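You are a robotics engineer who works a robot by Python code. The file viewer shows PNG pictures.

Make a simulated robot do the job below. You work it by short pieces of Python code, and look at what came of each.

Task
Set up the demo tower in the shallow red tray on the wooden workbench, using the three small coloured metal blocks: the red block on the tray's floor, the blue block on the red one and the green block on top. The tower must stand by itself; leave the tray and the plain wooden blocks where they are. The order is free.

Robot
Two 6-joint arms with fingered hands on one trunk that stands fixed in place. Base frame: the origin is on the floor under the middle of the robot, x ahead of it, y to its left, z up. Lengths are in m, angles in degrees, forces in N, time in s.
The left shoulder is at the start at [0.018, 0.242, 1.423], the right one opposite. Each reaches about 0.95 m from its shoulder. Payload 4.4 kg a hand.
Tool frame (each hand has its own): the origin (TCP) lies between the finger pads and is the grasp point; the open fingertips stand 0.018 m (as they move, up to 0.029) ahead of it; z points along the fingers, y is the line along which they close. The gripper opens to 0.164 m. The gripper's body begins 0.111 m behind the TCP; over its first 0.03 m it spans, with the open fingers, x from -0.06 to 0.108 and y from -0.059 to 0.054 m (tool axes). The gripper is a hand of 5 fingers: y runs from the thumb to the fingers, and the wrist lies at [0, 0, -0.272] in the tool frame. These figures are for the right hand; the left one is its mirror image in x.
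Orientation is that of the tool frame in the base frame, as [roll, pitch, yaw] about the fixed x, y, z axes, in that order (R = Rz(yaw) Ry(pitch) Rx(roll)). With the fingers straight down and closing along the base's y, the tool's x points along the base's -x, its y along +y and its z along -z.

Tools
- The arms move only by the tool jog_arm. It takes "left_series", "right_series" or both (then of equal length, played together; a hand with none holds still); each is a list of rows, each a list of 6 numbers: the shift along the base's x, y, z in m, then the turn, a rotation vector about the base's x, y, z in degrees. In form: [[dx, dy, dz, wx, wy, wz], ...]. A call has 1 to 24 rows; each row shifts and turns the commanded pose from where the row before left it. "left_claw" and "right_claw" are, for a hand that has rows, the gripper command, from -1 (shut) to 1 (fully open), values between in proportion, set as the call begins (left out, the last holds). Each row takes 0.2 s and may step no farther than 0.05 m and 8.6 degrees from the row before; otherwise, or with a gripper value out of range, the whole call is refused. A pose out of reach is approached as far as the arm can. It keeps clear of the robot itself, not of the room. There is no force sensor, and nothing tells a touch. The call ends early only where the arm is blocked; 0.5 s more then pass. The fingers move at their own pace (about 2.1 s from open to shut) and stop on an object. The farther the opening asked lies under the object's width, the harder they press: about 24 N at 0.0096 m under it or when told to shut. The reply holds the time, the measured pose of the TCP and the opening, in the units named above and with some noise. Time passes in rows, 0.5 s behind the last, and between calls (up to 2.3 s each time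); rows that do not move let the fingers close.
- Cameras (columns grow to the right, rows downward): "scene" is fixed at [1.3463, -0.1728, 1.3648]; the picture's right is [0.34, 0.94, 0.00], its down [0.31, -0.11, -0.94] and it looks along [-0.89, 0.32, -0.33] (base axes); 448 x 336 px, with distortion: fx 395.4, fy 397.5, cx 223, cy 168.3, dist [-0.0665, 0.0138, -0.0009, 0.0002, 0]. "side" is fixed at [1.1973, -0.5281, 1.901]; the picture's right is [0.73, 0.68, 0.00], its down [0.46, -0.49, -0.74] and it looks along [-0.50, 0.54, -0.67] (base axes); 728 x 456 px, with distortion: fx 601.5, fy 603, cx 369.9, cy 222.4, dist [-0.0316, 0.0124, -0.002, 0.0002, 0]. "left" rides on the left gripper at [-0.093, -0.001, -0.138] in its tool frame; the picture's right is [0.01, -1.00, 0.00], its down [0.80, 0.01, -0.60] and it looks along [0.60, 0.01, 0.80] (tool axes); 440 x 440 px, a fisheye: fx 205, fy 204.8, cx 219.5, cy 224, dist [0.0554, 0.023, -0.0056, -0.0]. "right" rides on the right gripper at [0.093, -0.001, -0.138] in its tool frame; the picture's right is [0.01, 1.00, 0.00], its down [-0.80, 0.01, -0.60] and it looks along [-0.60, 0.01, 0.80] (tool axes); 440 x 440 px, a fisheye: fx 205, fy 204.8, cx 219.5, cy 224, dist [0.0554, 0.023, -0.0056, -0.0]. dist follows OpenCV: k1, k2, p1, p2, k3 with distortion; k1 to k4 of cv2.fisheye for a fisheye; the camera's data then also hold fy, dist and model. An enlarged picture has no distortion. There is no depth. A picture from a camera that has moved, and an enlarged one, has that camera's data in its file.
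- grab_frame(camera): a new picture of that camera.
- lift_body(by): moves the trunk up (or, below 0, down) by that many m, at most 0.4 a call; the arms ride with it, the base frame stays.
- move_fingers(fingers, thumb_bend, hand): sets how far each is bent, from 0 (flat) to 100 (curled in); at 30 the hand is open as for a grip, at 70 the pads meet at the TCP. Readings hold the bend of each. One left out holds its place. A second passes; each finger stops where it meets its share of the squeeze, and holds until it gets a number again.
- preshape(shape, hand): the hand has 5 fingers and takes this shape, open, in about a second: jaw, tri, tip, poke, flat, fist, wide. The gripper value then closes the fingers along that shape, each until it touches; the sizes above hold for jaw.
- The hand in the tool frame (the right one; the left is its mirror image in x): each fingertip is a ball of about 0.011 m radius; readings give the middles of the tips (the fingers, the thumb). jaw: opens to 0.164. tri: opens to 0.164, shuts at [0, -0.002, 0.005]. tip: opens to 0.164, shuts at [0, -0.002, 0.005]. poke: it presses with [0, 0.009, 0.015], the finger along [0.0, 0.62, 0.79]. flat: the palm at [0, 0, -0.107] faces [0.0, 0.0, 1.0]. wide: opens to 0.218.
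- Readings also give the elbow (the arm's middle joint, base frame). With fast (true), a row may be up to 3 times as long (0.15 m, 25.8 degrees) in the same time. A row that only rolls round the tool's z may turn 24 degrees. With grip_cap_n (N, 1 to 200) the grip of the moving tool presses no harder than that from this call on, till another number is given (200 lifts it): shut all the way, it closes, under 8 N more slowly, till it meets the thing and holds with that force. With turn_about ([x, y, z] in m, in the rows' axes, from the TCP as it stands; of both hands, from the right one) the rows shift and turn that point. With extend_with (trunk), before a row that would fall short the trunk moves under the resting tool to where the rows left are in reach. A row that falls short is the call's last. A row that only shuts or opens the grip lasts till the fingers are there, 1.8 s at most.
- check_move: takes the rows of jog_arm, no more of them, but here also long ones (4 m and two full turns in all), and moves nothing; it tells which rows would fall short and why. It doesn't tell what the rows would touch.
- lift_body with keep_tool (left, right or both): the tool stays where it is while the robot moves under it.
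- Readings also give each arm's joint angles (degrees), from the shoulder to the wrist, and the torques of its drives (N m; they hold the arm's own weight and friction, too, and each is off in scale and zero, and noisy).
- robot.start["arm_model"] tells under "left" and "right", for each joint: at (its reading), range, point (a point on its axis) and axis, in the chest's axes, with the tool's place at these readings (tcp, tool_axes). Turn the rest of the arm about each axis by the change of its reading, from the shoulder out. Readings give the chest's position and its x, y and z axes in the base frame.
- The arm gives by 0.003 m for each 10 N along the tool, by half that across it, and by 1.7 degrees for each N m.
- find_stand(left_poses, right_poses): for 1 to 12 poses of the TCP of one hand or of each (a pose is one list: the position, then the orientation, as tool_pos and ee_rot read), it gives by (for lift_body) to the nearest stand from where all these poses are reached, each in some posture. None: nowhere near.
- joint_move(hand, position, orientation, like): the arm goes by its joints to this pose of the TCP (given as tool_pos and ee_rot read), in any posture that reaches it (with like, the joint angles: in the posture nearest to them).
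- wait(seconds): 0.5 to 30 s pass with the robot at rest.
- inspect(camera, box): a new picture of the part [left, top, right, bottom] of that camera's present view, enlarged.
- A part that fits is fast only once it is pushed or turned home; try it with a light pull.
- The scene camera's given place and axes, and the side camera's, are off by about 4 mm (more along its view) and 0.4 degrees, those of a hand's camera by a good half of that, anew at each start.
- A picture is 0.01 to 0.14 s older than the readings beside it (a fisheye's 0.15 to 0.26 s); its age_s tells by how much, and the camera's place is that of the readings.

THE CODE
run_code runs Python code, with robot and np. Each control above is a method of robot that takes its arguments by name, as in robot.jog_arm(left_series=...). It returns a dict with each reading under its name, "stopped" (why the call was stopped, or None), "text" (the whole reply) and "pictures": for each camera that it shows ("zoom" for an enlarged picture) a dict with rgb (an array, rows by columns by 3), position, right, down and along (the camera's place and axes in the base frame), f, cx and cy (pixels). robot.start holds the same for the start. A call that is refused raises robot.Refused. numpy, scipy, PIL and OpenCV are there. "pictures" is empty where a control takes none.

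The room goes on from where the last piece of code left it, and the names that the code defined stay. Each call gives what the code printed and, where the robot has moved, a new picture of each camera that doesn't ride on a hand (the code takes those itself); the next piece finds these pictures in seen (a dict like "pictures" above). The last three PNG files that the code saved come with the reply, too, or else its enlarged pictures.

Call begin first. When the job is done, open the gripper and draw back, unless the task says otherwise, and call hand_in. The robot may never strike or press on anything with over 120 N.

Request:
begin()

```text
The code runs in /workdir/runs/start0.
t: 0.0
left_tool_pos: [0.3536, 0.4772, 1.1621]
left_ee_rot: [-180.0, -0.1, 180.0]
left_opening: 0.1638
left_shape: jaw
left_bend: [30.0, 30.0]
left_fingertips: [[-0.0438, 0.0938, 0.0058], [-0.0139, 0.0927, 0.0059], [0.0145, 0.0927, 0.0059], [0.0429, 0.0927, 0.0055], [0.0001, -0.097, 0.003]]
left_joint angles: [-6.9, 103.6, 0.0, 118.2, -81.2, 77.6, -63.9]
left_joint torques: [10.24, 17.86, 0.26, -0.31, -0.1, -0.07, -0.07]
left_elbow: [0.0473, 0.5888, 1.5008]
right_tool_pos: [0.6631, -0.2417, 0.96]
right_ee_rot: [-179.9, -0.1, -179.9]
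right_opening: 0.164
right_shape: jaw
right_bend: [30.0, 30.0]
right_fingertips: [[0.0423, 0.0931, 0.0068], [0.0135, 0.093, 0.0072], [-0.0148, 0.0927, 0.0072], [-0.0427, 0.0933, 0.0074], [-0.0002, -0.0962, 0.0039]]
right_joint angles: [50.7, 12.1, 0.0, 46.8, 14.0, -96.0, -84.4]
right_joint torques: [23.16, 5.74, 0.2, 10.1, 0.05, -0.06, 0.04]
right_elbow: [0.3309, -0.267, 1.2331]
trunk travel left (down, up): [-0.675, 0.067]
chest position: [0.0083, 0.0033, 1.4227]
chest axes: [[1.0, 0.0, -0.0069], [0.0, 1.0, -0.0024], [0.0069, 0.0024, 1.0]]
at 0 s; pictures: scene, side
```

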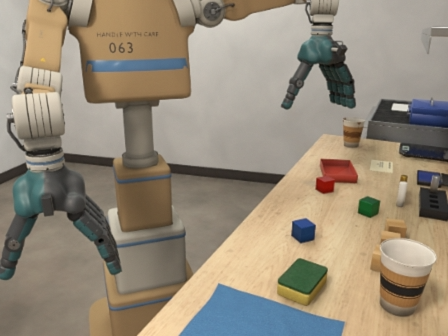

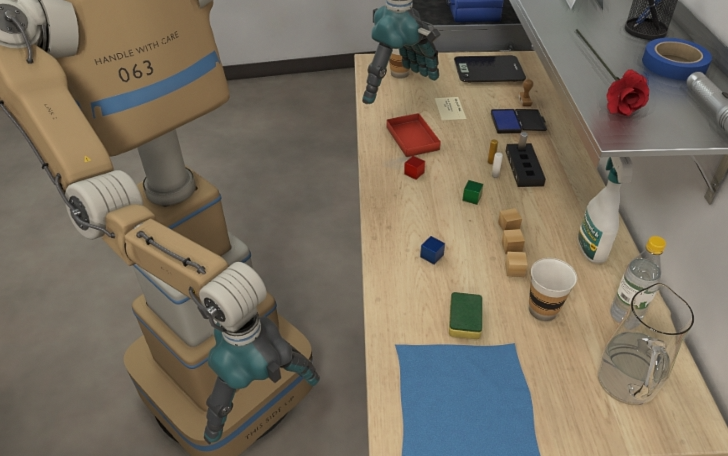

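```python
print(robot.start.keys())
print(robot.start['arm_model'])
for k,v in robot.start['pictures'].items():
    print(k,{a:b for a,b in v.items() if a!='rgb'})
r=robot.inspect(camera='side',box=[370,100,550,280])
print(r['text']); print({a:b for a,b in r['pictures']['zoom'].items() if a!='rgb'})
r2=robot.inspect(camera='scene',box=[280,140,420,280])
```

```text
dict_keys(['stopped', 'text', 't', 'left_tool_pos', 'left_ee_rot', 'left_opening', 'left_shape', 'left_bend', 'left_fingertips', 'left_joint angles', 'left_joint torques', 'left_elbow', 'right_tool_pos', 'right_ee_rot', 'right_opening', 'right_shape', 'right_bend', 'right_fingertips', 'right_joint angles', 'right_joint torques', 'right_elbow', 'trunk travel left (down, up)', 'chest position', 'chest axes', 'pictures', 'arm_model'])
{'left': {'at': [-6.91, 103.6, 0.0, 118.25, -81.16, 77.56, -63.95], 'range': [[-66.0, 170.0], [-23.0, 147.0], [0.0, 0.0], [2.0, 144.0], [-164.0, 164.0], [-115.0, 115.0], [-172.0, 172.0]], 'point': [[0.0116, 0.167, 0.0015], [0.0091, 0.2389, 0.0019], [0.0081, 0.3419, 0.0271], [0.0366, 0.5834, 0.0826], [0.1427, 0.5656, 0.0657], [0.3378, 0.4706, 0.0194], [0.3384, 0.4708, -0.0356]], 'axis': [[0.0017, -0.9546, -0.2978], [0.9934, 0.0358, -0.109], [0.0, 0.0, 0.0], [-0.1144, 0.2354, -0.9651], [-0.8793, 0.4281, 0.2086], [0.4392, 0.8984, 0.0078], [-0.0096, -0.004, 0.9999]], 'slides': [False, False, False, False, False, False, False], 'tcp': [0.3405, 0.4717, -0.2526], 'tool_axes': [[-1.0, 0.0, -0.0096], [0.0, 1.0, 0.004], [0.0096, 0.004, -0.9999]]}, 'right': {'at': [50.73, 12.05, 0.0, 46.84, 14.0, -95.96, -84.36], 'range': [[-66.0, 170.0], [-23.0, 147.0], [0.0, 0.0], [2.0, 144.0], [-164.0, 164.0], [-115.0, 115.0], [-172.0, 172.0]], 'point': [[0.0117, -0.1739, 0.0007], [0.0281, -0.2436, 0.0081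], [0.1103, -0.2541, -0.0581], [0.3214, -0.2717, -0.1897], [0.4288, -0.2685, -0.2074], [0.6482, -0.2468, -0.1818], [0.6489, -0.2466, -0.2368]], 'axis': [[-0.0017, -0.9561, 0.2932], [-0.6286, -0.227, -0.7439], [0.0, 0.0, 0.0], [0.0679, -0.9688, 0.2383], [0.9885, 0.0977, 0.1155], [0.0986, -0.9951, -0.002], [0.0114, 0.0032, -0.9999]], 'slides': [False, False, False, False, False, False, False], 'tcp': [0.6513, -0.2459, -0.4538], 'tool_axes': [[-0.9999, -0.0002, -0.0114], [-0.0002, 1.0, 0.0032], [0.0114, 0.0032, -0.9999]]}}
scene {'position': array([ 1.3463, -0.1728,  1.3648]), 'right': array([0.3353, 0.9421, 0.    ]), 'down': array([ 0.3131, -0.1114, -0.9432]), 'along': array([-0.8886,  0.3162, -0.3323]), 'f': 395.4, 'cx': 223.0, 'cy': 168.3, 'fy': 397.5, 'dist': array([-0.0665,  0.0138, -0.0009,  0.0002,  0.    ]), 'model': 'radial', 'age_s': 0.047}
right {'position': array([ 0.5696, -0.243 ,  1.0982]), 'right': array([-0.0114,  0.9999, -0.001 ]), 'down': array([0.8026, 0.0097, 0.5964]), 'along': array([ 0.5964,  0.006 , -0.8027]), 'f': 205.0, 'cx': 219.5, 'cy': 224.0, 'fy': 204.8, 'dist': array([ 0.0554,  0.023 , -0.0056, -0.    ]), 'model': 'fisheye', 'age_s': 0.175}
left {'position': array([0.4485, 0.478 , 1.2992]), 'right': array([-0.0119, -0.9999,  0.0015]), 'down': array([-0.7984,  0.0105,  0.602 ]), 'along': array([-0.602 ,  0.006 , -0.7985]), 'f': 205.0, 'cx': 219.5, 'cy': 224.0, 'fy': 204.8, 'dist': array([ 0.0554,  0.023 , -0.0056, -0.    ]), 'model': 'fisheye', 'age_s': 0.223}
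side {'position': array([ 1.1973, -0.5281,  1.901 ]), 'right': array([0.7329, 0.6803, 0.    ]), 'down': array([ 0.4591, -0.4947, -0.7379]), 'along': array([-0.502 ,  0.5408, -0.6749]), 'f': 601.5, 'cx': 369.9, 'cy': 222.4, 'fy': 603.0, 'dist': array([-0.0316,  0.0124, -0.002 ,  0.0002,  0.    ]), 'model': 'radial', 'age_s': 0.024}
2.52 times; it has an f, cx and cy of its own
{'position': array([ 1.1973, -0.5281,  1.901 ]), 'right': array([0.7329, 0.6803, 0.    ]), 'down': array([ 0.4591, -0.4947, -0.7379]), 'along': array([-0.502 ,  0.5408, -0.6749]), 'f': 1513.9, 'cx': 136.5, 'cy': 307.8, 'age_s': 0.024}
at 0 s; pictures: 002_zoom.png, 003_zoom.png
```

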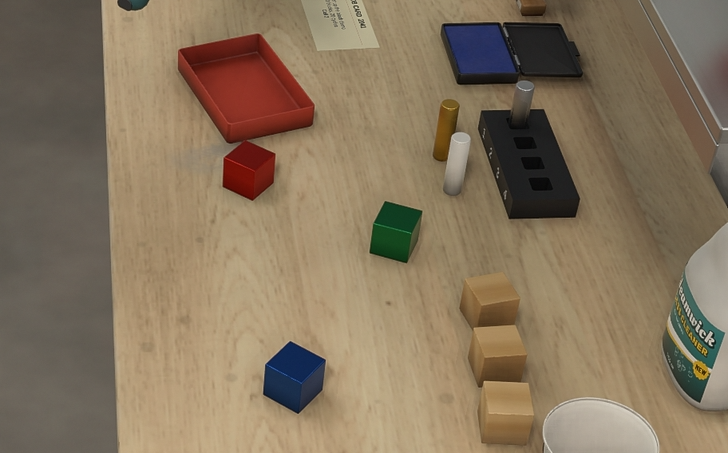

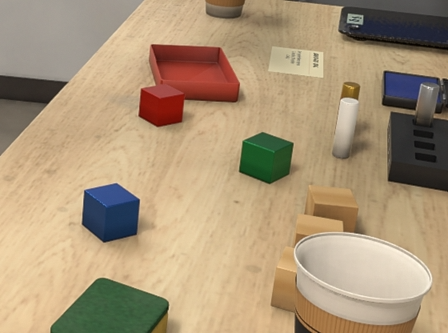

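```python
import cv2
from PIL import Image
from scipy.spatial.transform import Rotation as Rot
from scipy.optimize import least_squares
def ray(p,u,v):
    f=p['f'];fy=p.get('fy',f)
    K=np.array([[f,0,p['cx']],[0,fy,p['cy']],[0,0,1.]])
    pt=np.array([[[u,v]]],float)
    m=p.get('model')
    if m=='fisheye': x,y=cv2.fisheye.undistortPoints(pt,K,np.array(p['dist'],float))[0,0]
    elif m=='radial': x,y=cv2.undistortPoints(pt,K,np.array(p['dist'],float))[0,0]
    else: x,y=(u-p['cx'])/f,(v-p['cy'])/fy
    d=x*np.array(p['right'])+y*np.array(p['down'])+np.array(p['along'])
    return np.array(p['position']),d/np.linalg.norm(d)
def proj(p,P):
    P=np.atleast_2d(P)-np.array(p['position'])
    C=np.stack([P@p['right'],P@p['down'],P@p['along']],1)
    f=p['f'];fy=p.get('fy',f)
    K=np.array([[f,0,p['cx']],[0,fy,p['cy']],[0,0,1.]])
    m=p.get('model')
    if m=='fisheye': return cv2.fisheye.projectPoints(C[None],np.zeros(3),np.zeros(3),K,np.array(p['dist'],float))[0][0]
    if m=='radial': return cv2.projectPoints(C,np.zeros(3),np.zeros(3),K,np.array(p['dist'],float))[0][:,0]
    return np.stack([C[:,0]/C[:,2]*f+p['cx'],C[:,1]/C[:,2]*fy+p['cy']],1)
def onz(p,u,v,z):
    o,d=ray(p,u,v); return o+d*(z-o[2])/d[2]
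def tri(obs):
    A=np.zeros((3,3));b=np.zeros(3)
    for p,u,v in obs:
        o,d=ray(p,u,v);M=np.eye(3)-np.outer(d,d);A+=M;b+=M@o
    X=np.linalg.solve(A,b)
    return X,[round(float(np.linalg.norm(np.cross(X-ray(p,u,v)[0],ray(p,u,v)[1]))),4) for p,u,v in obs]
S=robot.start['pictures']
for n,a,b in [('red',(414,167),(325,184)),('green',(473,191),(369,206)),('blue',(432,249),(303,230)),('tray',(413,134),(338,170))]:
    print(n,tri([(S['side'],*a),(S['scene'],*b)]))
Z={}
def zoom(cam,box,name=None):
    p=robot.inspect(camera=cam,box=[int(x) for x in box])['pictures']['zoom']
    if name: Z[name]=p
    return p
zoom('side',[375,105,465,185],'s_tray')
zoom('scene',[300,145,380,205],'c_tray')
Image.fromarray(Z['s_tray']['rgb']).save('a.png')
Image.fromarray(Z['c_tray']['rgb']).save('b.png')
Image.fromarray(np.hstack([S['left']['rgb'],S['right']['rgb']])).save('c.png')
```

```text
red (array([0.41209183, 0.48755608, 0.92829881]), [0.0025, 0.0025])
green (array([0.5856302 , 0.51173298, 0.92785506]), [0.0035, 0.0035])
blue (array([0.63868046, 0.27951846, 0.92662552]), [0.003, 0.003])
tray (array([0.30630674, 0.60958191, 0.92299574]), [0.0034, 0.0034])
at 0 s; pictures: a.png, b.png, c.png
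```

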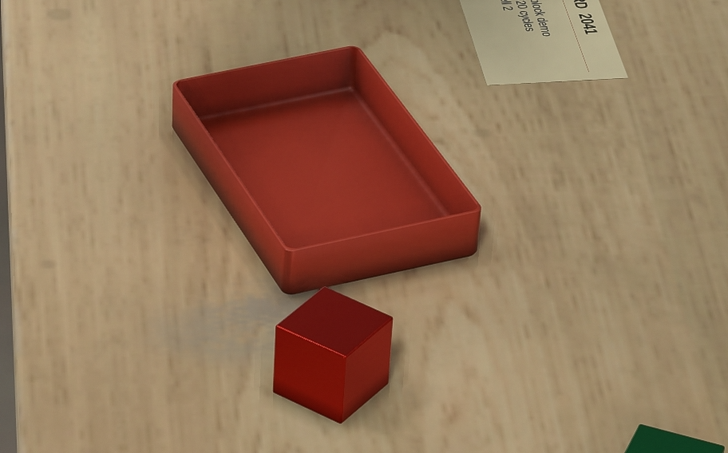

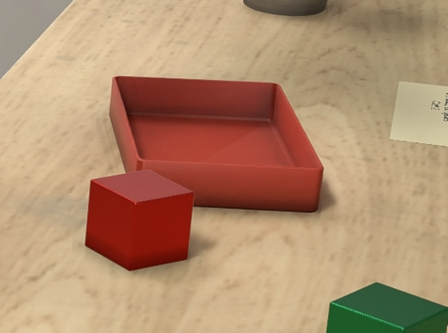

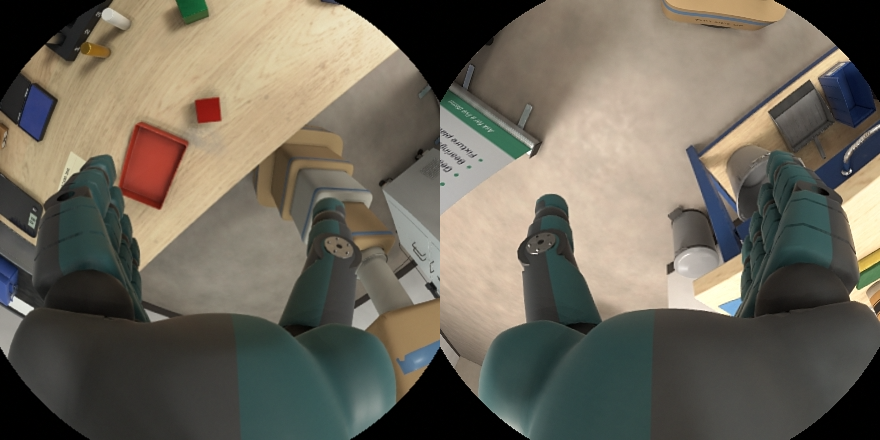

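```python
zoom('side',[413,220,473,280],'s_blue')
zoom('scene',[275,205,335,255],'c_blue')
zoom('side',[443,160,503,220],'s_green')
zoom('scene',[340,180,400,230],'c_green')
for k in Z: print(k,Z[k]['rgb'].shape,Z[k]['f'])
def stack(*ims):
    h=max(i.shape[0] for i in ims)
    return np.hstack([np.pad(i,((0,h-i.shape[0]),(0,0),(0,0))) for i in ims])
Image.fromarray(stack(Z['s_blue']['rgb'],Z['c_blue']['rgb'])).save('a.png')
Image.fromarray(stack(Z['s_green']['rgb'],Z['c_green']['rgb'])).save('b.png')
zoom('left',[100,70,260,230],'l0')
Image.fromarray(Z['l0']['rgb']).save('c.png')
```

```text
s_tray (453, 728, 3) 3416.6
c_tray (333, 448, 3) 2174.2
s_blue (453, 728, 3) 4552.2
c_blue (333, 448, 3) 2608.2
s_green (453, 728, 3) 4552.2
c_green (333, 448, 3) 2599.6
at 0 s; pictures: a.png, b.png, c.png
```

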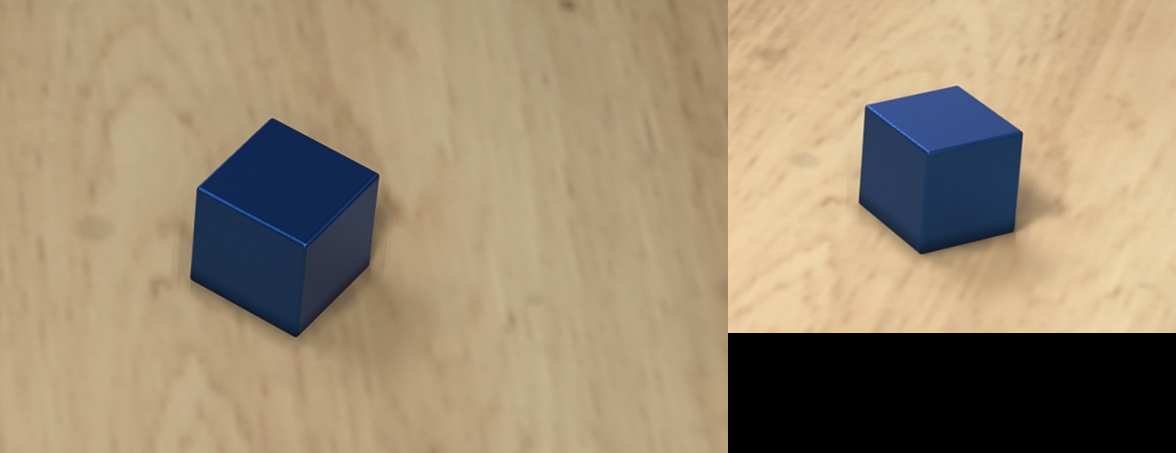

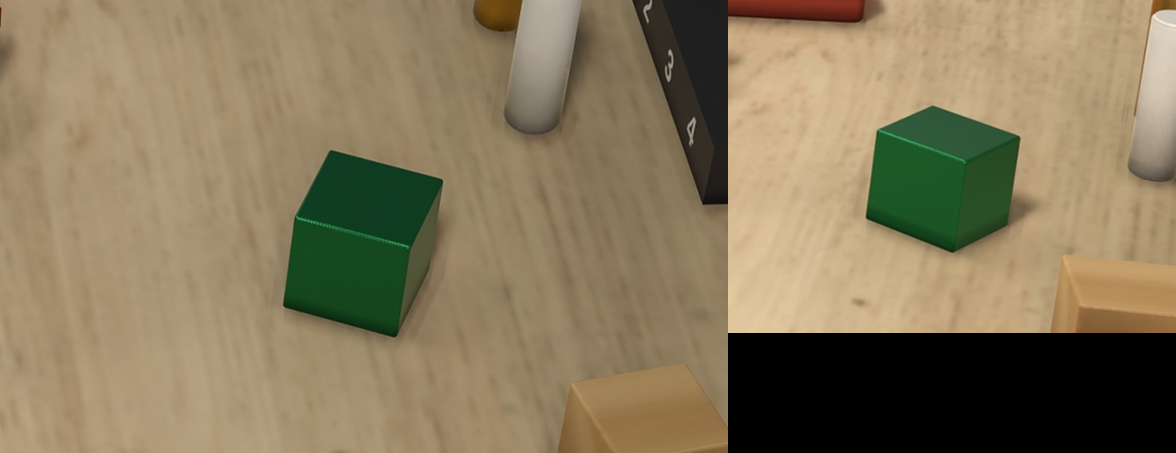

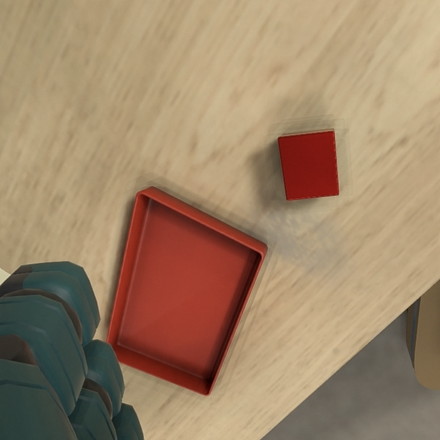

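```python
def corners(x,y,zt,yaw,s,h=None):
    h=s if h is None else h
    c,sn=np.cos(np.radians(yaw)),np.sin(np.radians(yaw))
    out=[]
    for z in (zt,zt-h):
        for a,b in [(1,1),(-1,1),(-1,-1),(1,-1)]:
            out.append([x+(c*a-sn*b)*s/2,y+(sn*a+c*b)*s/2,z])
    return np.array(out)
def fitcube(views,x0,fix_s=None,fix_z=None):
    def res(q):
        C=corners(q[0],q[1],q[2] if fix_z is None else fix_z,q[3],q[4] if fix_s is None else fix_s);r=[]
        for p,pts in views:
            uv=proj(p,C); pts=np.array(pts,float)
            # match with centroid removed
            for it in range(1):
                d=np.linalg.norm(pts[:,None]-uv[None],axis=2)
            r+=list((pts-uv[d.argmin(1)]).ravel()*np.linalg.norm(C[0]-p['position'])/p['f']*1000)
        return np.array(r)
    best=None
    for yaw in (0,22,45,67):
        s=least_squares(res,[*x0[:3],yaw,0.035],x_scale=[.01,.01,.01,10,.01])
        if best is None or s.cost<best.cost: best=s
    return best.x.round(4),np.sqrt(np.mean(best.fun**2)).round(2)
obs={'red':[(Z['s_tray'],[(324,287),(393,317),(345,355),(275,325),(274,392),(341,423),(388,383)]),(Z['c_tray'],[(90,180),(146,169),(194,191),(134,203),(85,245),(129,270),(188,259)])],
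'blue':[(Z['s_blue'],[(272,118),(380,175),(305,245),(197,188),(190,279),(297,338),(369,265)]),(Z['c_blue'],[(865-728,106),(959-728,85),(1023-728,132),(929-728,153),(859-728,203),(921-728,254),(1014-728,231)])],
'green':[(Z['s_green'],[(331,150),(443,179),(409,246),(296,216),(283,306),(396,337),(430,268)]),(Z['c_green'],[(877-728,129),(933-728,105),(1020-728,136),(966-728,161),(866-728,218),(954-728,252),(1008-728,224)])]}
x0={'red':[.412,.4876,.944],'green':[.5856,.5117,.944],'blue':[.6387,.2795,.943]}
for k in obs:
    print(k,fitcube(obs[k],x0[k]))
    for v in obs[k]: print('   ',fitcube([v],x0[k],fix_z=.944))
# tray
for a,b,c in [((173,82),(112,76),(207,395)),((357,45),(279,82),(107,345)),((482,208),(323,168),(147,186)),((287,252),(138,160),(269,247))]:
    print(tri([(Z['s_tray'],*a),(Z['c_tray'],*b),(Z['l0'],*c)]))
print(tri([(Z['s_tray'],477,253),(Z['c_tray'],318,211)]))
for uv in [(278,135),(334,129),(339,194),(286,200)]: print(onz(Z['l0'],*uv,.944))
for uv in [(355,55),(360,200),(368,450)]: print('edge',onz(S['side'],*uv,.911))
```

```text
red (array([0.4141, 0.4866, 0.9469, 4.9519, 0.0388]), np.float64(2.33))
    (array([ 0.411 ,  0.4942, -2.4763,  4.8948,  0.039 ]), np.float64(0.32))
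    (array([0.4111, 0.4859, 4.3648, 5.1125, 0.0389]), np.float64(0.38))
blue (array([0.6419, 0.278 , 0.9464, 3.837 , 0.0388]), np.float64(1.72))
    (array([ 0.64  ,  0.2832, -4.9245,  3.8787,  0.0391]), np.float64(0.18))
    (array([ 0.6399,  0.2772, -4.9233,  3.8791,  0.0388]), np.float64(0.17))
green (array([ 0.5873,  0.5094,  0.946 , 18.8279,  0.0389]), np.float64(2.38))
    (array([  0.5858,   0.5164, -14.9735,  18.6471,   0.0391]), np.float64(0.2))
    (array([  0.5863,   0.5076, -14.965 ,  19.0966,   0.0389]), np.float64(0.16))
(array([0.20911927, 0.60617409, 0.93170539]), [0.0018, 0.0067, 0.0054])
(array([0.26920496, 0.68578677, 0.94003352]), [0.0042, 0.005, 0.0054])
(array([0.40025577, 0.61742143, 0.93632785]), [0.0033, 0.0039, 0.0009])
(array([0.35306608, 0.52859323, 0.93447984]), [0.0021, 0.005, 0.0044])
(array([0.39821783, 0.61876968, 0.90856704]), [0.0032, 0.0032])
[0.43168206 0.51649374 0.944     ]
[0.4346114  0.47796426 0.944     ]
[0.39512862 0.47477458 0.944     ]
[0.39164053 0.51420716 0.944     ]
edge [-0.1673587   0.86524565  0.911     ]
edge [0.38524246 0.30974242 0.911     ]
edge [ 0.8553874  -0.16469045  0.911     ]
at 0 s; pictures: none, as the robot has not moved
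```

```python
def show(r,h='left'):
    print('t',r['t'],'stop',r['stopped'],'pos',r[h+'_tool_pos'],'rot',r[h+'_ee_rot'],'open',r[h+'_opening'],'bend',r[h+'_bend'])
    print('   tips',r[h+'_fingertips']); print('   q',r[h+'_joint angles'],'tau',r[h+'_joint torques'])
r=robot.preshape(shape='tri',hand='left');show(r);print(r['text'])
for c in (0.3,0,-0.2,-0.52):
    r=robot.jog_arm(left_series=[[0]*6],left_claw=c);show(r)
print(r['pictures'].keys())
p=robot.grab_frame(camera='left')['pictures']['left']
Image.fromarray(p['rgb']).resize((880,880)).save('a.png')
zoom('scene',[260,10,380,130],'t');Image.fromarray(Z['t']['rgb']).save('b.png')
zoom('side',[330,0,480,120],'t');Image.fromarray(Z['t']['rgb']).save('c.png')
```

```text
t 0.9 stop None pos [0.3528, 0.4767, 1.1609] rot [-180.0, -0.2, 180.0] open 0.1638 bend [30.0, 30.0]
   tips [[-0.0438, 0.0938, 0.0058], [-0.0139, 0.0927, 0.0059], [0.0145, 0.0927, 0.0059], [0.0429, 0.0927, 0.0055], [0.0001, -0.097, 0.003]]
   q [-6.8, 103.4, 0.0, 118.3, -81.2, 77.8, -63.9] tau [10.07, 17.44, 0.42, -0.31, -0.12, -0.07, -0.15]
t: 0.9
left_tool_pos: [0.3528, 0.4767, 1.1609]
left_ee_rot: [-180.0, -0.2, 180.0]
left_opening: 0.1638
left_shape: tri
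left_bend: [30.0, 30.0]
left_fingertips: [[-0.0438, 0.0938, 0.0058], [-0.0139, 0.0927, 0.0059], [0.0145, 0.0927, 0.0059], [0.0429, 0.0927, 0.0055], [0.0001, -0.097, 0.003]]
left_joint angles: [-6.8, 103.4, 0.0, 118.3, -81.2, 77.8, -63.9]
left_joint torques: [10.07, 17.44, 0.42, -0.31, -0.12, -0.07, -0.15]
left_elbow: [0.0454, 0.5871, 1.5022]
right_tool_pos: [0.6626, -0.2419, 0.9602]
right_ee_rot: [-179.8, -0.1, -179.9]
right_opening: 0.164
right_shape: jaw
right_bend: [30.0, 30.0]
right_fingertips: [[0.0423, 0.0931, 0.0068], [0.0135, 0.093, 0.0072], [-0.0148, 0.0927, 0.0072], [-0.0427, 0.0933, 0.0074], [-0.0002, -0.0962, 0.0039]]
right_joint angles: [50.7, 12.0, 0.0, 46.9, 13.9, -96.1, -84.3]
right_joint torques: [23.32, 5.47, 0.38, 9.98, 0.05, -0.09, 0.03]
right_elbow: [0.3309, -0.267, 1.2331]
trunk travel left (down, up): [-0.675, 0.067]
chest position: [0.0083, 0.0031, 1.4227]
chest axes: [[1.0, 0.0, -0.0069], [0.0, 1.0, -0.0024], [0.0069, 0.0024, 1.0]]
t 3.0 stop None pos [0.3528, 0.4767, 1.1609] rot [-180.0, -0.2, 180.0] open 0.1057 bend [44.0, 44.0]
   tips [[-0.0432, 0.0646, 0.0055], [-0.0134, 0.0641, 0.006], [0.0142, 0.0642, 0.0058], [0.0429, 0.0638, 0.0058], [0.0005, -0.0679, 0.0031]]
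   q [-6.8, 103.4, 0.0, 118.3, -81.2, 77.8, -63.9] tau [10.13, 18.12, 0.66, -0.32, -0.11, -0.12, -0.17]
t 4.6 stop None pos [0.3528, 0.4767, 1.1609] rot [-180.0, -0.2, 180.0] open 0.0803 bend [50.0, 51.0]
   tips [[-0.0426, 0.0524, 0.0073], [-0.0134, 0.0516, 0.0067], [0.0141, 0.052, 0.0074], [0.0428, 0.0525, 0.0067], [0.0008, -0.0534, 0.0033]]
   q [-6.8, 103.4, 0.0, 118.3, -81.2, 77.8, -63.9] tau [10.03, 17.81, 0.56, -0.25, -0.02, -0.14, -0.21]
t 6.0 stop None pos [0.3528, 0.4767, 1.1609] rot [-180.0, -0.2, 180.0] open 0.0641 bend [54.0, 54.0]
   tips [[-0.0433, 0.0442, 0.0071], [-0.0149, 0.0441, 0.0071], [0.0135, 0.0445, 0.0071], [0.0434, 0.0443, 0.0072], [0.0001, -0.0455, 0.0027]]
   q [-6.8, 103.4, 0.0, 118.3, -81.2, 77.8, -63.9] tau [9.77, 17.78, 0.82, -0.54, -0.02, -0.12, -0.15]
t 7.7 stop None pos [0.3528, 0.4767, 1.1609] rot [-180.0, -0.2, 180.0] open 0.0399 bend [60.0, 60.0]
   tips [[-0.0433, 0.0307, 0.0072], [-0.0144, 0.0317, 0.0054], [0.0148, 0.031, 0.0062], [0.0429, 0.031, 0.006], [0.0003, -0.034, 0.003]]
   q [-6.8, 103.4, 0.0, 118.3, -81.2, 77.8, -63.9] tau [9.73, 17.79, 0.67, -0.01, -0.02, -0.15, -0.15]
dict_keys([])
at 8 s; pictures: scene, side, a.png, b.png, c.png
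```

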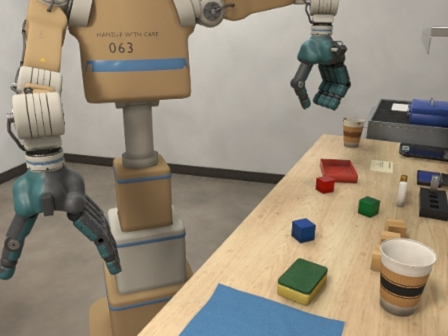

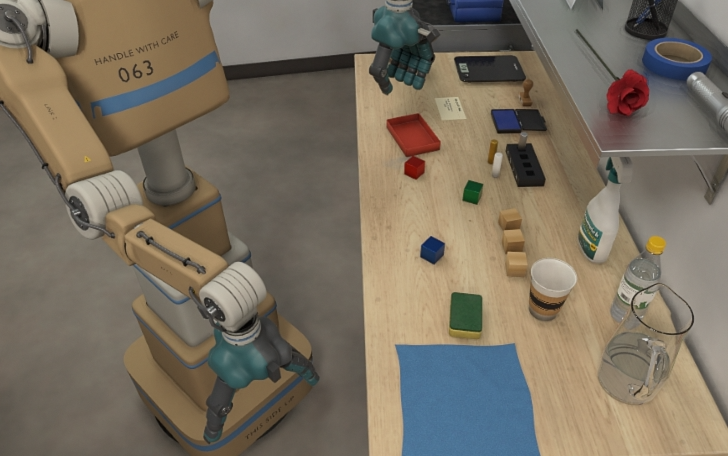

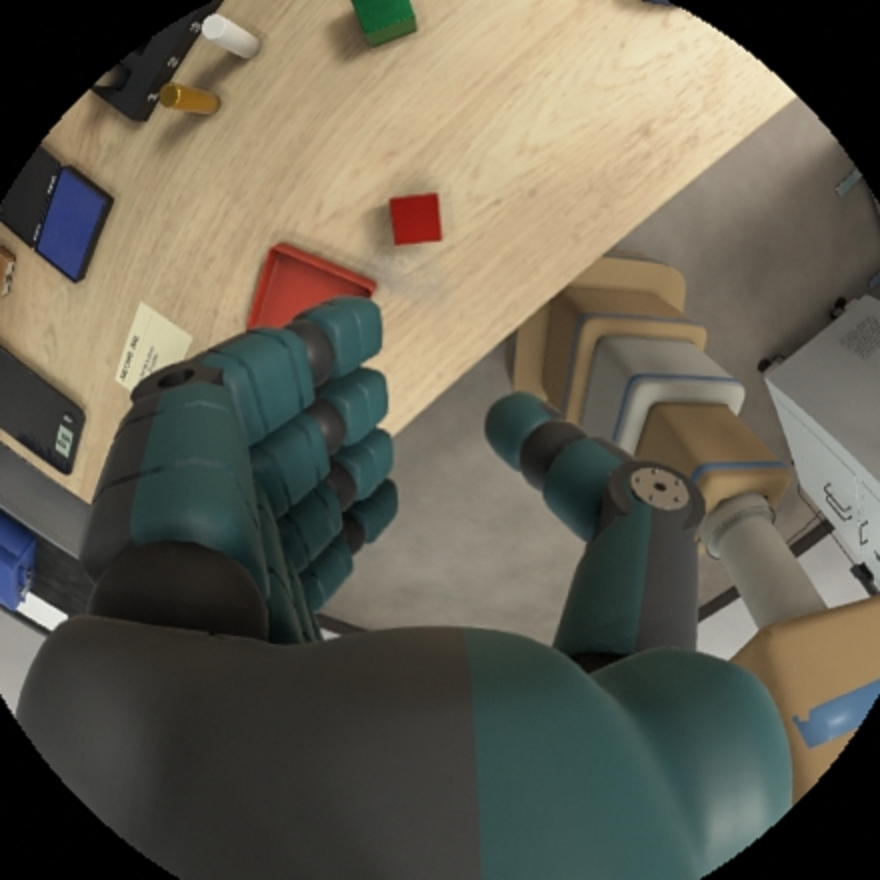

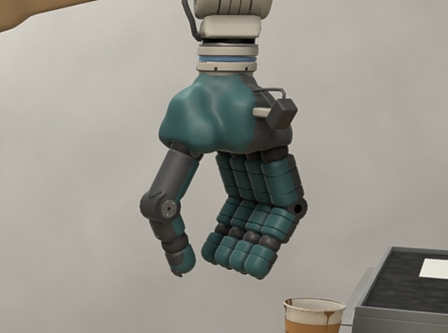

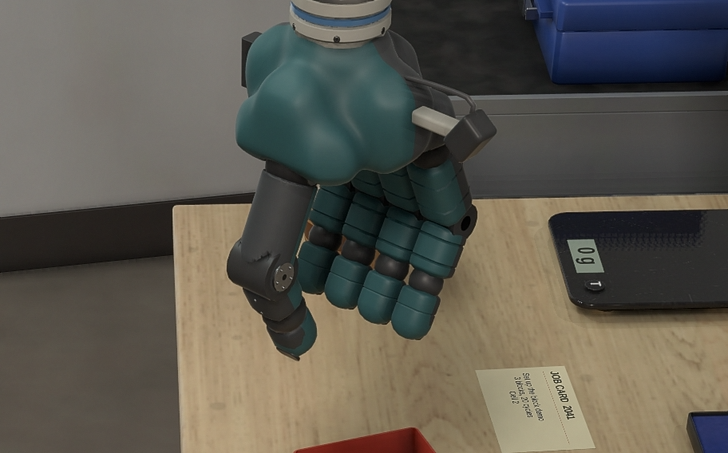

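```python
zt=0.907
print('white peg base',onz(Z['s_green'],535,112,zt))
print('white peg top',tri([(S['side'],498,154),(S['scene'],403.5,183)]))
print('gold peg top',tri([(S['side'],494,141),(S['scene'],404,177)]))
for uv in [(510,215),(513,234),(517,259)]: print('wood top',onz(S['side'],*uv,0.947))
print('cup',tri([(S['side'],553,275),(S['scene'],407,252)]))
print('sponge',onz(S['side'],466,311,0.94))
for z in (1.2,1.3,1.4): print('shelf',z,onz(S['side'],598,150,z),onz(S['side'],515,0,z))
print('cup2',onz(S['scene'],352,145,zt))
r=robot.preshape(shape='tip',hand='left');show(r)
r=robot.jog_arm(left_series=[[0]*6],left_claw=-0.52);show(r)
zoom('scene',[280,50,360,120],'t');Image.fromarray(Z['t']['rgb']).save('b.png')
zoom('scene',[370,0,448,100],'t');Image.fromarray(Z['t']['rgb']).save('c.png')
```

```text
white peg base [0.57683464 0.63579396 0.907     ]
white peg top (array([0.57149748, 0.63408656, 0.97113599]), [0.0034, 0.0034])
gold peg top (array([0.52836504, 0.67821957, 0.96837348]), [0.0045, 0.0045])
wood top [0.71503443 0.48264168 0.947     ]
wood top [0.75651046 0.43161423 0.947     ]
wood top [0.80713698 0.36955645 0.947     ]
cup (array([0.91202819, 0.31352473, 1.01517909]), [0.0023, 0.0023])
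sponge [0.8084827 0.1793011 0.94     ]
shelf 1.2 [0.86465822 0.49952893 1.2       ] [0.33506989 1.02174727 1.2       ]
shelf 1.3 [0.91211068 0.35293422 1.3       ] [0.45806991 0.80065636 1.3       ]
shelf 1.4 [0.95956315 0.20633951 1.4       ] [0.58106992 0.57956545 1.4       ]
cup2 [0.02792667 0.87322345 0.907     ]
t 8.6 stop None pos [0.3528, 0.4768, 1.1608] rot [-180.0, -0.2, 180.0] open 0.1621 bend [32.0, 30.0]
   tips [[-0.043, 0.0892, 0.0078], [-0.014, 0.0894, 0.0079], [0.0143, 0.0893, 0.0075], [0.0433, 0.0891, 0.0084], [-0.0004, -0.0902, 0.006]]
   q [-6.8, 103.4, 0.0, 118.3, -81.2, 77.8, -63.9] tau [10.33, 18.06, 0.64, -0.26, -0.1, -0.04, -0.17]
t 11.8 stop None pos [0.3528, 0.4767, 1.1609] rot [-180.0, -0.2, 180.0] open 0.0398 bend [61.0, 60.0]
   tips [[-0.0425, 0.0303, 0.0059], [-0.0141, 0.0302, 0.0056], [0.0141, 0.0298, 0.0058], [0.0434, 0.0295, 0.0059], [0.0, -0.0332, 0.0032]]
   q [-6.8, 103.4, 0.0, 118.3, -81.2, 77.8, -63.9] tau [10.2, 17.83, 0.87, -0.67, -0.06, -0.09, -0.13]
at 12 s; pictures: scene, side, b.png, c.png
```

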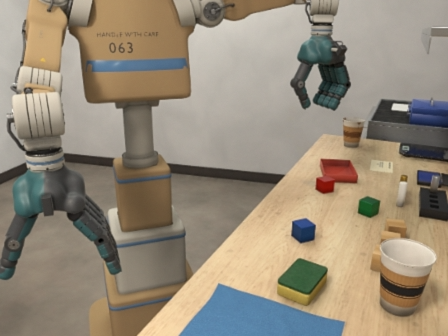

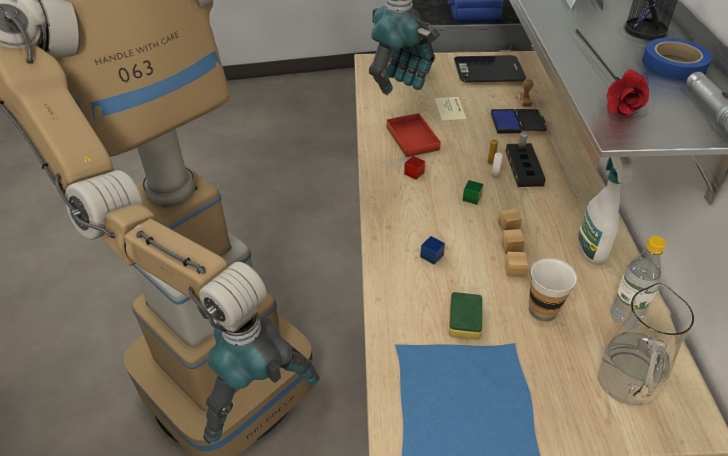

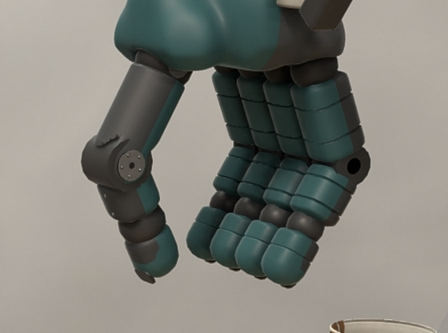

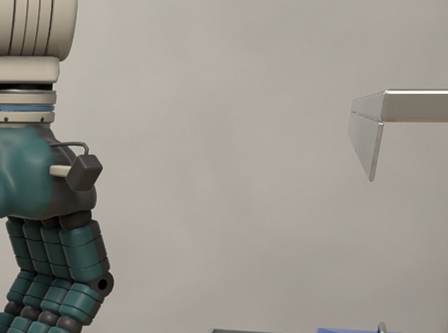

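```python
Z['c_shelf']=Z['t']
zoom('side',[490,0,728,220],'s_shelf');Image.fromarray(Z['s_shelf']['rgb']).save('a.png')
print(tri([(S['side'],599,150),(Z['c_shelf'],386,91)]))
zoom('side',[570,110,660,190],'s_shelf2');Image.fromarray(Z['s_shelf2']['rgb']).save('b.png')
```

```text
(array([0.94657387, 0.24984333, 1.37060993]), [0.0004, 0.0004])
at 12 s; pictures: a.png, b.png
```

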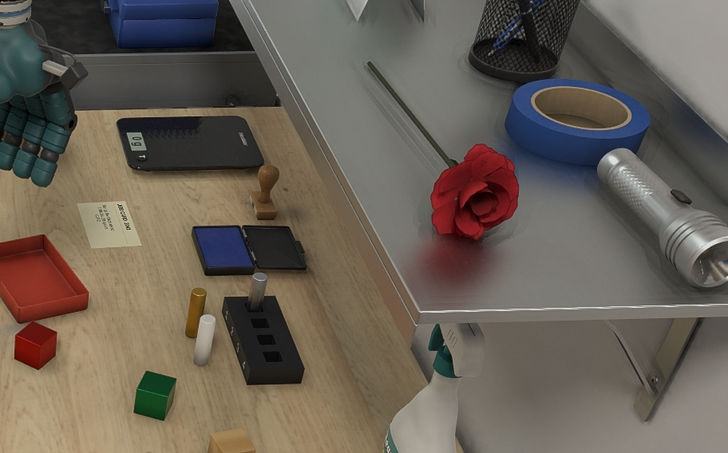

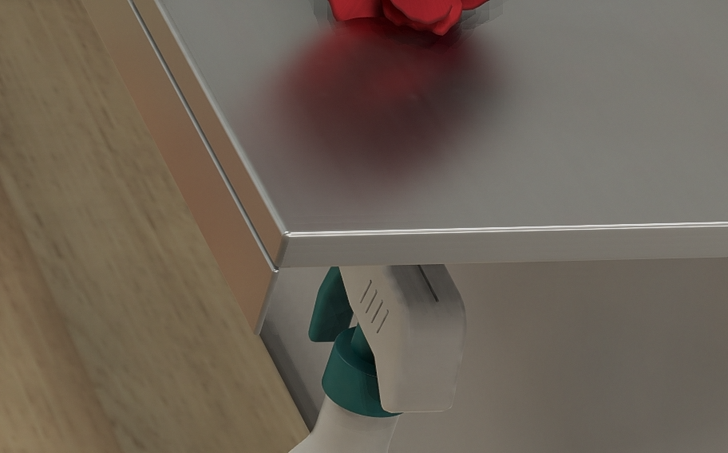

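```python
last={}
def upd(r):
    last.clear();last.update(r);return r
def RM(e): return Rot.from_euler('xyz',e,degrees=True)
R0=Rot.from_matrix(np.diag([-1.,1,-1]))
def Ry(yaw): return Rot.from_euler('z',yaw,degrees=True)*R0
nS=np.array([0.71,0.704])
def rows_to(pos,R,step=0.025,astep=5,frm=None):
    p0,Rc=frm if frm else (np.array(last['left_tool_pos']),RM(last['left_ee_rot']))
    d=np.array(pos)-p0; w=(R*Rc.inv()).as_rotvec(degrees=True)
    n=int(max(1,np.ceil(np.linalg.norm(d)/step),np.ceil(np.linalg.norm(w)/astep)))
    return [[float(x) for x in np.r_[d/n,w/n]]]*n
def goto(pos,yaw,step=0.025,astep=5,quiet=False,**kw):
    R=Ry(yaw) if np.isscalar(yaw) else yaw
    rows=rows_to(pos,R,step,astep)
    for i in range(0,len(rows),24):
        r=upd(robot.jog_arm(left_series=rows[i:i+24],**kw))
        if r['stopped']: print('STOPPED',r['stopped']);break
    if not quiet: print('t',r['t'],'pos',r['left_tool_pos'],'rot',r['left_ee_rot'],'open',r['left_opening'],'elbow',r['left_elbow'],'q',r['left_joint angles'],'chest',r['chest position'])
    return r
def claw(w,**kw):
    r=upd(robot.jog_arm(left_series=[[0]*6],left_claw=float(np.clip(w/0.082-1,-1,1)),**kw))
    print('open',r['left_opening'],r['left_fingertips'],r['stopped']);return r
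def grab(name=None):
    r=robot.grab_frame(camera='left');p=r['pictures']['left']
    if name: Z[name]=p
    return p
def zoomat(cam,P,half,name=None):
    base=grab() if cam=='left' else S[cam]
    u,v=proj(base,P)[0];H,W=base['rgb'].shape[:2]
    hw=half*W/H
    return zoom(cam,[max(0,u-hw),max(0,v-half),min(W,u+hw),min(H,v+half)],name)
def save(im,fn,s=1):
    im=Image.fromarray(im if isinstance(im,np.ndarray) else im['rgb'])
    if s!=1: im=im.resize((int(im.width*s),int(im.height*s)),Image.LANCZOS)
    im.save(fn)
upd(robot.preshape(shape='jaw',hand='left'))
print(robot.check_move(left_series=[[-0.06,0.12,-0.12,0,0,-28]])['text'])
goto([0.29,0.615,1.06],-28,left_claw=1)
upd(robot.wait(seconds=0.5))
save(grab('v1'),'a.png',2)
zoomat('left',[0.33,0.59,0.92],105,'v1z');save(Z['v1z'],'b.png',2)
```

```text
left hand would fall short: row 1 (row 1: the arm can't take that pose from this posture; short by 0.166 m and 26.0 degrees; the last pose is in reach with the trunk moved by 0.05 m; with extend_with the robot looks for a place from which the rows are in reach)
left fingertips at the last pose, as now bent (base frame): [[0.368, 0.655, 1.037], [0.342, 0.669, 1.037], [0.317, 0.682, 1.037], [0.292, 0.695, 1.037], [0.246, 0.518, 1.039]]
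t 13.7 pos [0.3521, 0.4854, 1.1536] rot [179.8, -0.1, 178.3] open 0.1637 elbow [0.0593, 0.5695, 1.5579] q [-15.7, 113.9, 0.0, 117.2, -75.2, 65.4, -69.1] chest [0.0083, 0.0037, 1.423]
at 14 s; pictures: scene, side, a.png, b.png
```

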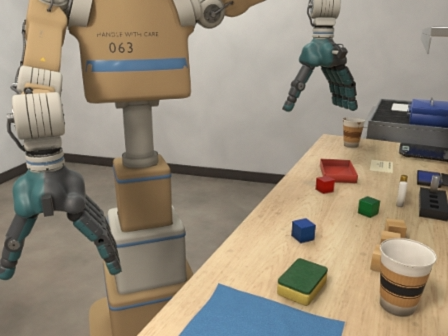

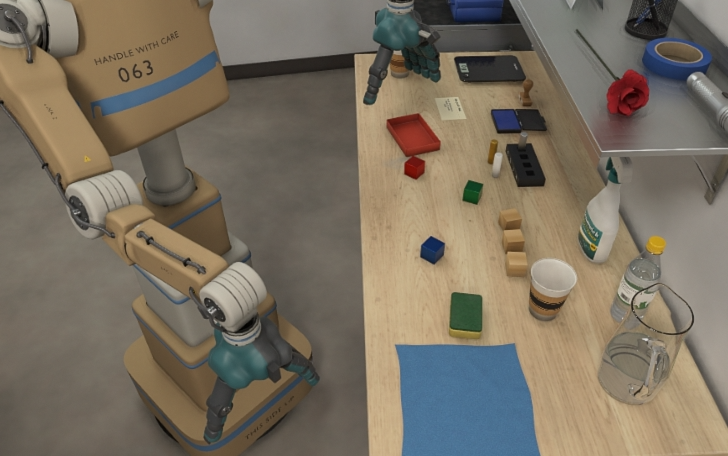

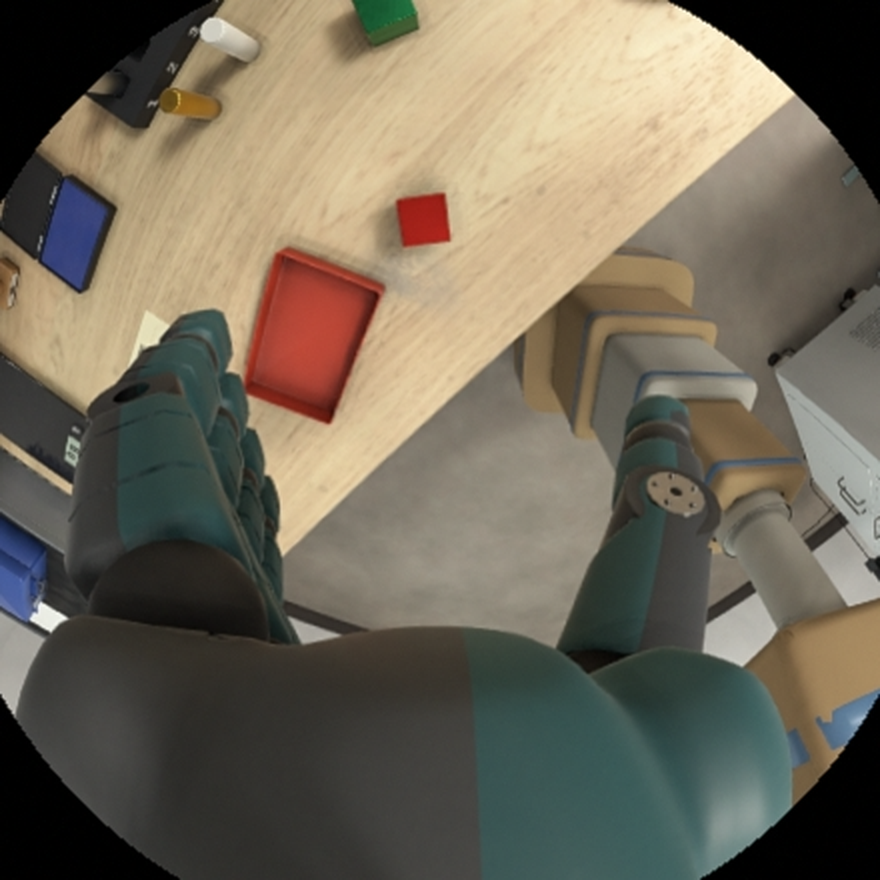

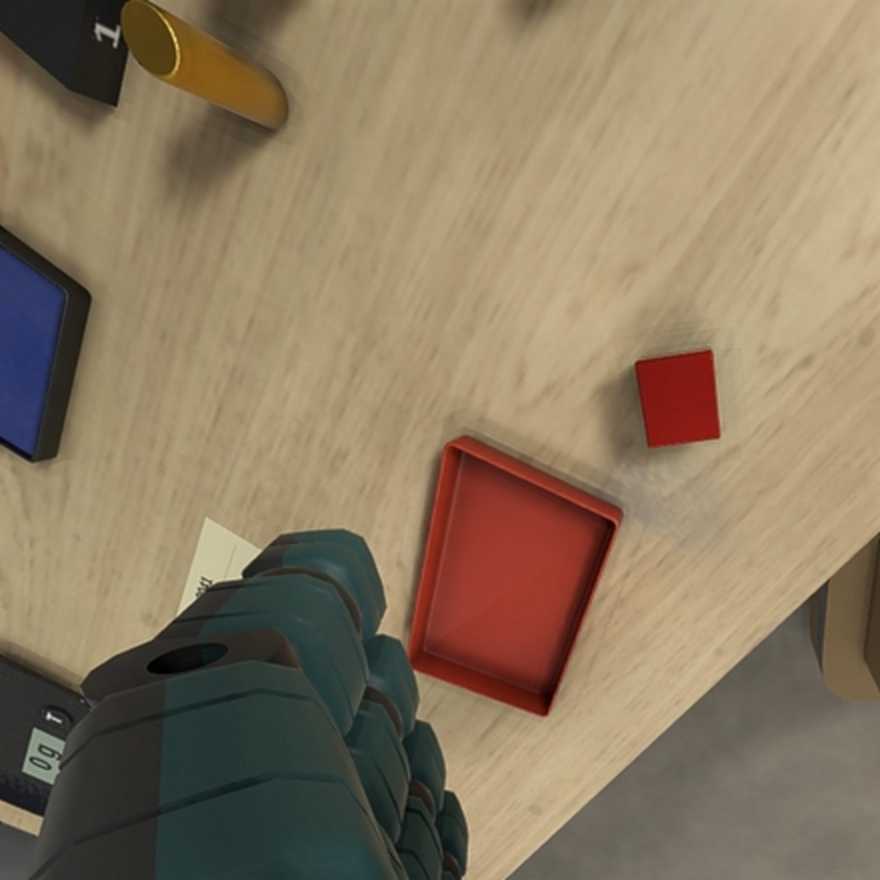

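```python
AM=robot.start['arm_model']['left']
def fk(q,chest=None,allpts=False):
    chest=np.array(last['chest position']) if chest is None else np.array(chest)
    A=np.array(last['chest axes']).T
    R=np.eye(3);t=np.zeros(3);pts=[]
    for i in range(7):
        p=np.array(AM['point'][i]);pts.append(R@p+t)
        if i==2: continue
        a=np.array(AM['axis'][i]);a/=np.linalg.norm(a)
        Ri=Rot.from_rotvec(a*np.radians(q[i]-AM['at'][i])).as_matrix()
        t=R@(p-Ri@p)+t;R=R@Ri
    P=R@np.array(AM['tcp'])+t;T=R@np.array(AM['tool_axes']).T
    if allpts: return np.array([A@x+chest for x in pts])
    return A@P+chest,Rot.from_matrix(A@T)
print(fk(last['left_joint angles'])[0],last['left_tool_pos'],fk(last['left_joint angles'])[1].as_euler('xyz',degrees=True))
idx=[0,1,3,4,5,6];lo=np.array([AM['range'][i][0] for i in idx]);hi=np.array([AM['range'][i][1] for i in idx])
def ik(pos,R,q0,chest=None):
    def f(x):
        q=np.insert(x,2,0);P,T=fk(q,chest);return np.r_[P-pos,(T*R.inv()).as_rotvec()*0.3]
    s=least_squares(f,np.clip(np.array(q0)[idx],lo+.1,hi-.1),bounds=(lo,hi))
    return np.insert(s.x,2,0),np.linalg.norm(s.fun)
for dz in (0,0.06):
    ch=np.array(last['chest position'])+[0,0,dz];print('dz',dz)
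    for n,pos,yaw in [('now',[.352,.485,1.15],0),('red hi',[.413,.492,1.06],5),('red',[.413,.492,.94],5),('tray',[.308,.61,.94],-28),('tray 1.06',[.308,.61,1.06],-28),('tray 1.1',[.308,.61,1.10],-28),('blue',[.64,.28,.94],4),('green',[.586,.512,.94],19),('green',[.586,.512,.99],19)]:
        q,e=ik(np.array(pos),Ry(yaw),[30,60,0,90,-80,80,-60],ch);print(n,q.round(0),round(e,4),fk(q,ch,True)[[3,5]].round(2).tolist())
```

```text
[0.34531283 0.48169511 1.15904123] [0.3529, 0.4845, 1.155] [179.66554207   0.19339963 178.21135039]
dz 0
now [ -4.  95.   0. 116. -87.  85. -65.] 0.0 [[0.04, 0.59, 1.45], [0.35, 0.48, 1.42]]
red hi [  10.   60.    0.  103. -117.  106.  -70.] 0.0 [[0.1, 0.55, 1.26], [0.41, 0.49, 1.33]]
red [   6.   46.    0.   94. -133.   98.  -80.] 0.0 [[0.09, 0.5, 1.18], [0.41, 0.49, 1.21]]
tray [ -14.   68.    0.   92. -112.   78. -120.] 0.0 [[-0.01, 0.57, 1.29], [0.31, 0.61, 1.21]]
tray 1.06 [ -29.  102.    0.  100.  -81.   60. -116.] 0.0 [[0.02, 0.59, 1.49], [0.31, 0.61, 1.33]]
tray 1.1 [ -31.  111.    0.   98.  -71.   59. -119.] 0.0149 [[0.05, 0.58, 1.53], [0.33, 0.61, 1.37]]
blue [  46.   15.    0.   49. -164.   95.  -83.] 0.002 [[0.31, 0.29, 1.21], [0.64, 0.28, 1.21]]
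green [  40.   36.    0.   45. -149.   90.  -85.] 0.0 [[0.27, 0.42, 1.24], [0.59, 0.51, 1.21]]
green [  40.   39.    0.   52. -147.   98.  -82.] 0.0 [[0.27, 0.43, 1.24], [0.59, 0.51, 1.26]]
dz 0.06
now [  -3.   79.    0.  115. -101.   92.  -66.] 0.0 [[0.04, 0.59, 1.42], [0.35, 0.48, 1.42]]
red hi [   8.   53.    0.   99. -126.  103.  -75.] 0.0 [[0.09, 0.52, 1.28], [0.41, 0.49, 1.33]]
red [   6.   40.    0.   87. -140.   93.  -86.] 0.0 [[0.09, 0.47, 1.22], [0.41, 0.49, 1.21]]
tray [ -10.   58.    0.   85. -121.   78. -125.] 0.0 [[-0.0, 0.54, 1.3], [0.31, 0.61, 1.21]]
tray 1.06 [ -18.   81.    0.   97. -101.   74. -116.] 0.0 [[-0.01, 0.59, 1.43], [0.31, 0.61, 1.33]]
tray 1.1 [ -23.   92.    0.  100.  -90.   68. -115.] 0.0 [[0.0, 0.6, 1.5], [0.31, 0.61, 1.37]]
blue [  49.   14.    0.   34. -164.   83.  -85.] 0.0052 [[0.32, 0.28, 1.28], [0.64, 0.29, 1.21]]
green [  44.   33.    0.   28. -151.   78.  -90.] 0.0 [[0.29, 0.4, 1.3], [0.59, 0.51, 1.21]]
green [  40.   35.    0.   43. -149.   89.  -85.] 0.0 [[0.27, 0.42, 1.3], [0.59, 0.51, 1.26]]
at 14 s; pictures: none, as the robot has not moved
```

```python
for dz in (-0.15,-0.1,-0.05):
    ch=np.array(last['chest position'])+[0,0,dz];print('dz',dz)
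    for n,pos,yaw in [('blue',[.64,.28,.94],4),('blue',[.64,.28,1.0],4)]:
        q,e=ik(np.array(pos),Ry(yaw),[30,60,0,90,-80,80,-60],ch);print(n,q.round(0),round(e,4),fk(q,ch,True)[[3,5]].round(2).tolist())
r=upd(robot.lift_body(by=0.05));show(r)
def chk(*wps):
    frm=(np.array(last['left_tool_pos']),RM(last['left_ee_rot']));rows=[]
    for pos,yaw in wps:
        R=Ry(yaw) if np.isscalar(yaw) else yaw
        rows+=rows_to(pos,R,0.12,20,frm);frm=(np.array(pos),R)
    t=robot.check_move(left_series=rows)['text'];print(t.split('\n')[0]);return 'fall short' not in t.split('\n')[0] or 'no row' in t
print(chk(([0.41,0.49,1.12],0),([0.41,0.49,1.04],5),([0.31,0.61,1.04],-28),([0.31,0.61,0.94],-28)))
```

```text
dz -0.15
blue [  52.   19.    0.   64. -160.  115.  -79.] 0.0005 [[0.33, 0.31, 1.1], [0.64, 0.28, 1.21]]
blue [  60.   21.    0.   56. -157.  115.  -80.] 0.0293 [[0.36, 0.31, 1.15], [0.66, 0.29, 1.26]]
dz -0.1
blue [  49.   18.    0.   61. -162.  109.  -80.] 0.0 [[0.32, 0.3, 1.13], [0.64, 0.28, 1.21]]
blue [  53.   20.    0.   63. -159.  115.  -79.] 0.0057 [[0.34, 0.31, 1.16], [0.64, 0.28, 1.27]]
dz -0.05
blue [  47.   16.    0.   56. -163.  103.  -81.] 0.0 [[0.32, 0.3, 1.17], [0.64, 0.28, 1.21]]
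blue [  49.   18.    0.   62. -161.  110.  -80.] 0.0 [[0.32, 0.3, 1.19], [0.64, 0.28, 1.27]]
t 15.4 stop None pos [0.3532, 0.4866, 1.204] rot [179.8, -0.1, 178.3] open 0.1638 bend [30.0, 29.0]
   tips [[-0.0435, 0.0936, 0.0054], [-0.0139, 0.0925, 0.0064], [0.0142, 0.093, 0.0062], [0.0427, 0.0927, 0.0058], [-0.0005, -0.0966, 0.0035]]
   q [-16.2, 114.7, 0.0, 117.1, -74.6, 64.7, -69.4] tau [10.67, 16.24, 0.88, -1.66, -0.1, -0.02, -0.12]
left hand would fall short: row 1, 2, 3, 4, 5 (row 1: joint 2 at its end (1 is at the shoulder); short by 0.036 m and 1.0 degrees; another posture of the arm reaches the last pose; with extend_with the robot looks for a place from which the rows are in reach)
False
at 15 s; pictures: scene, side
```

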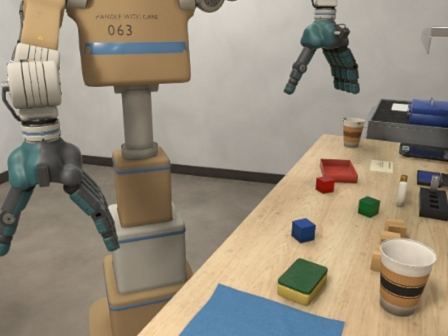

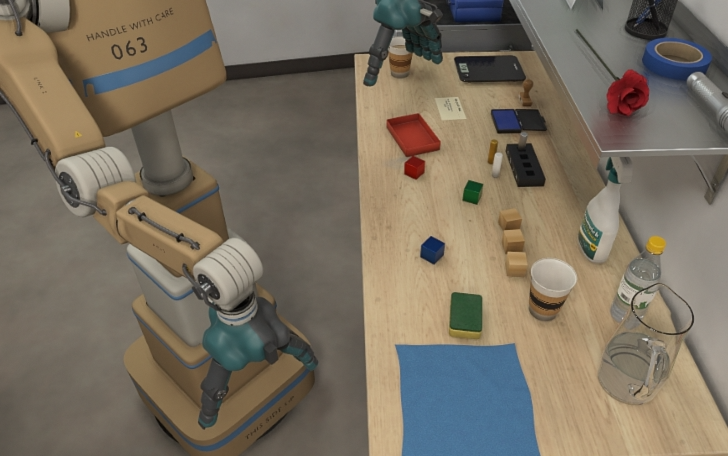

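```python
tgt=np.array([0.39,0.49,1.13])
q1,e=ik(tgt,Ry(0),[10,60,0,100,-110,100,-65]);print(q1.round(1),e)
q0=np.array(last['left_joint angles'])
ok=True
for s in np.linspace(0,1,6):
    q=q0+(q1-q0)*s;P,T=fk(q);pts=fk(q,None,True)
    print(P.round(3),T.as_euler('xyz',degrees=True).round(0),'wrist',pts[5].round(2),round(0.845-pts[5][:2]@nS,2))
    ok&=P[2]>1.08 and 0.845-pts[5][:2]@nS>0.15
if ok and e<1e-3:
    r=upd(robot.joint_move(hand='left',position=tgt.tolist(),orientation=[180,0,180],like=q1.tolist()));show(r)
    print(chk(([0.41,0.49,1.04],5),([0.31,0.61,1.04],-28),([0.31,0.61,0.94],-28)))
```

```text
[   6.3   67.3    0.   108.1 -109.8  102.6  -71. ] 9.285811276624265e-12
[0.345 0.482 1.208] [180.   0. 178.] wrist [0.34 0.48 1.48] 0.26
[0.351 0.498 1.199] [179.   1. 178.] wrist [0.35 0.5  1.47] 0.25
[0.359 0.508 1.186] [179.   2. 178.] wrist [0.35 0.51 1.46] 0.24
[0.368 0.511 1.168] [179.   2. 179.] wrist [0.36 0.51 1.44] 0.23
[0.379 0.505 1.149] [180.   1. 179.] wrist [0.37 0.5  1.42] 0.23
[0.39 0.49 1.13] [-180.    0. -180.] wrist [0.39 0.49 1.4 ] 0.22
t 18.0 stop None pos [0.3912, 0.4909, 1.1283] rot [180.0, 0.0, -180.0] open 0.1638 bend [30.0, 29.0]
   tips [[-0.0435, 0.0936, 0.0054], [-0.0139, 0.0925, 0.0064], [0.0142, 0.093, 0.0062], [0.0427, 0.0927, 0.0058], [-0.0005, -0.0966, 0.0035]]
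   q [4.8, 69.1, 0.0, 109.7, -108.4, 101.0, -69.8] tau [12.26, 19.33, 0.87, 4.36, -0.05, -0.08, -0.27]
every row is in reach
True
at 18 s; pictures: scene, side
```

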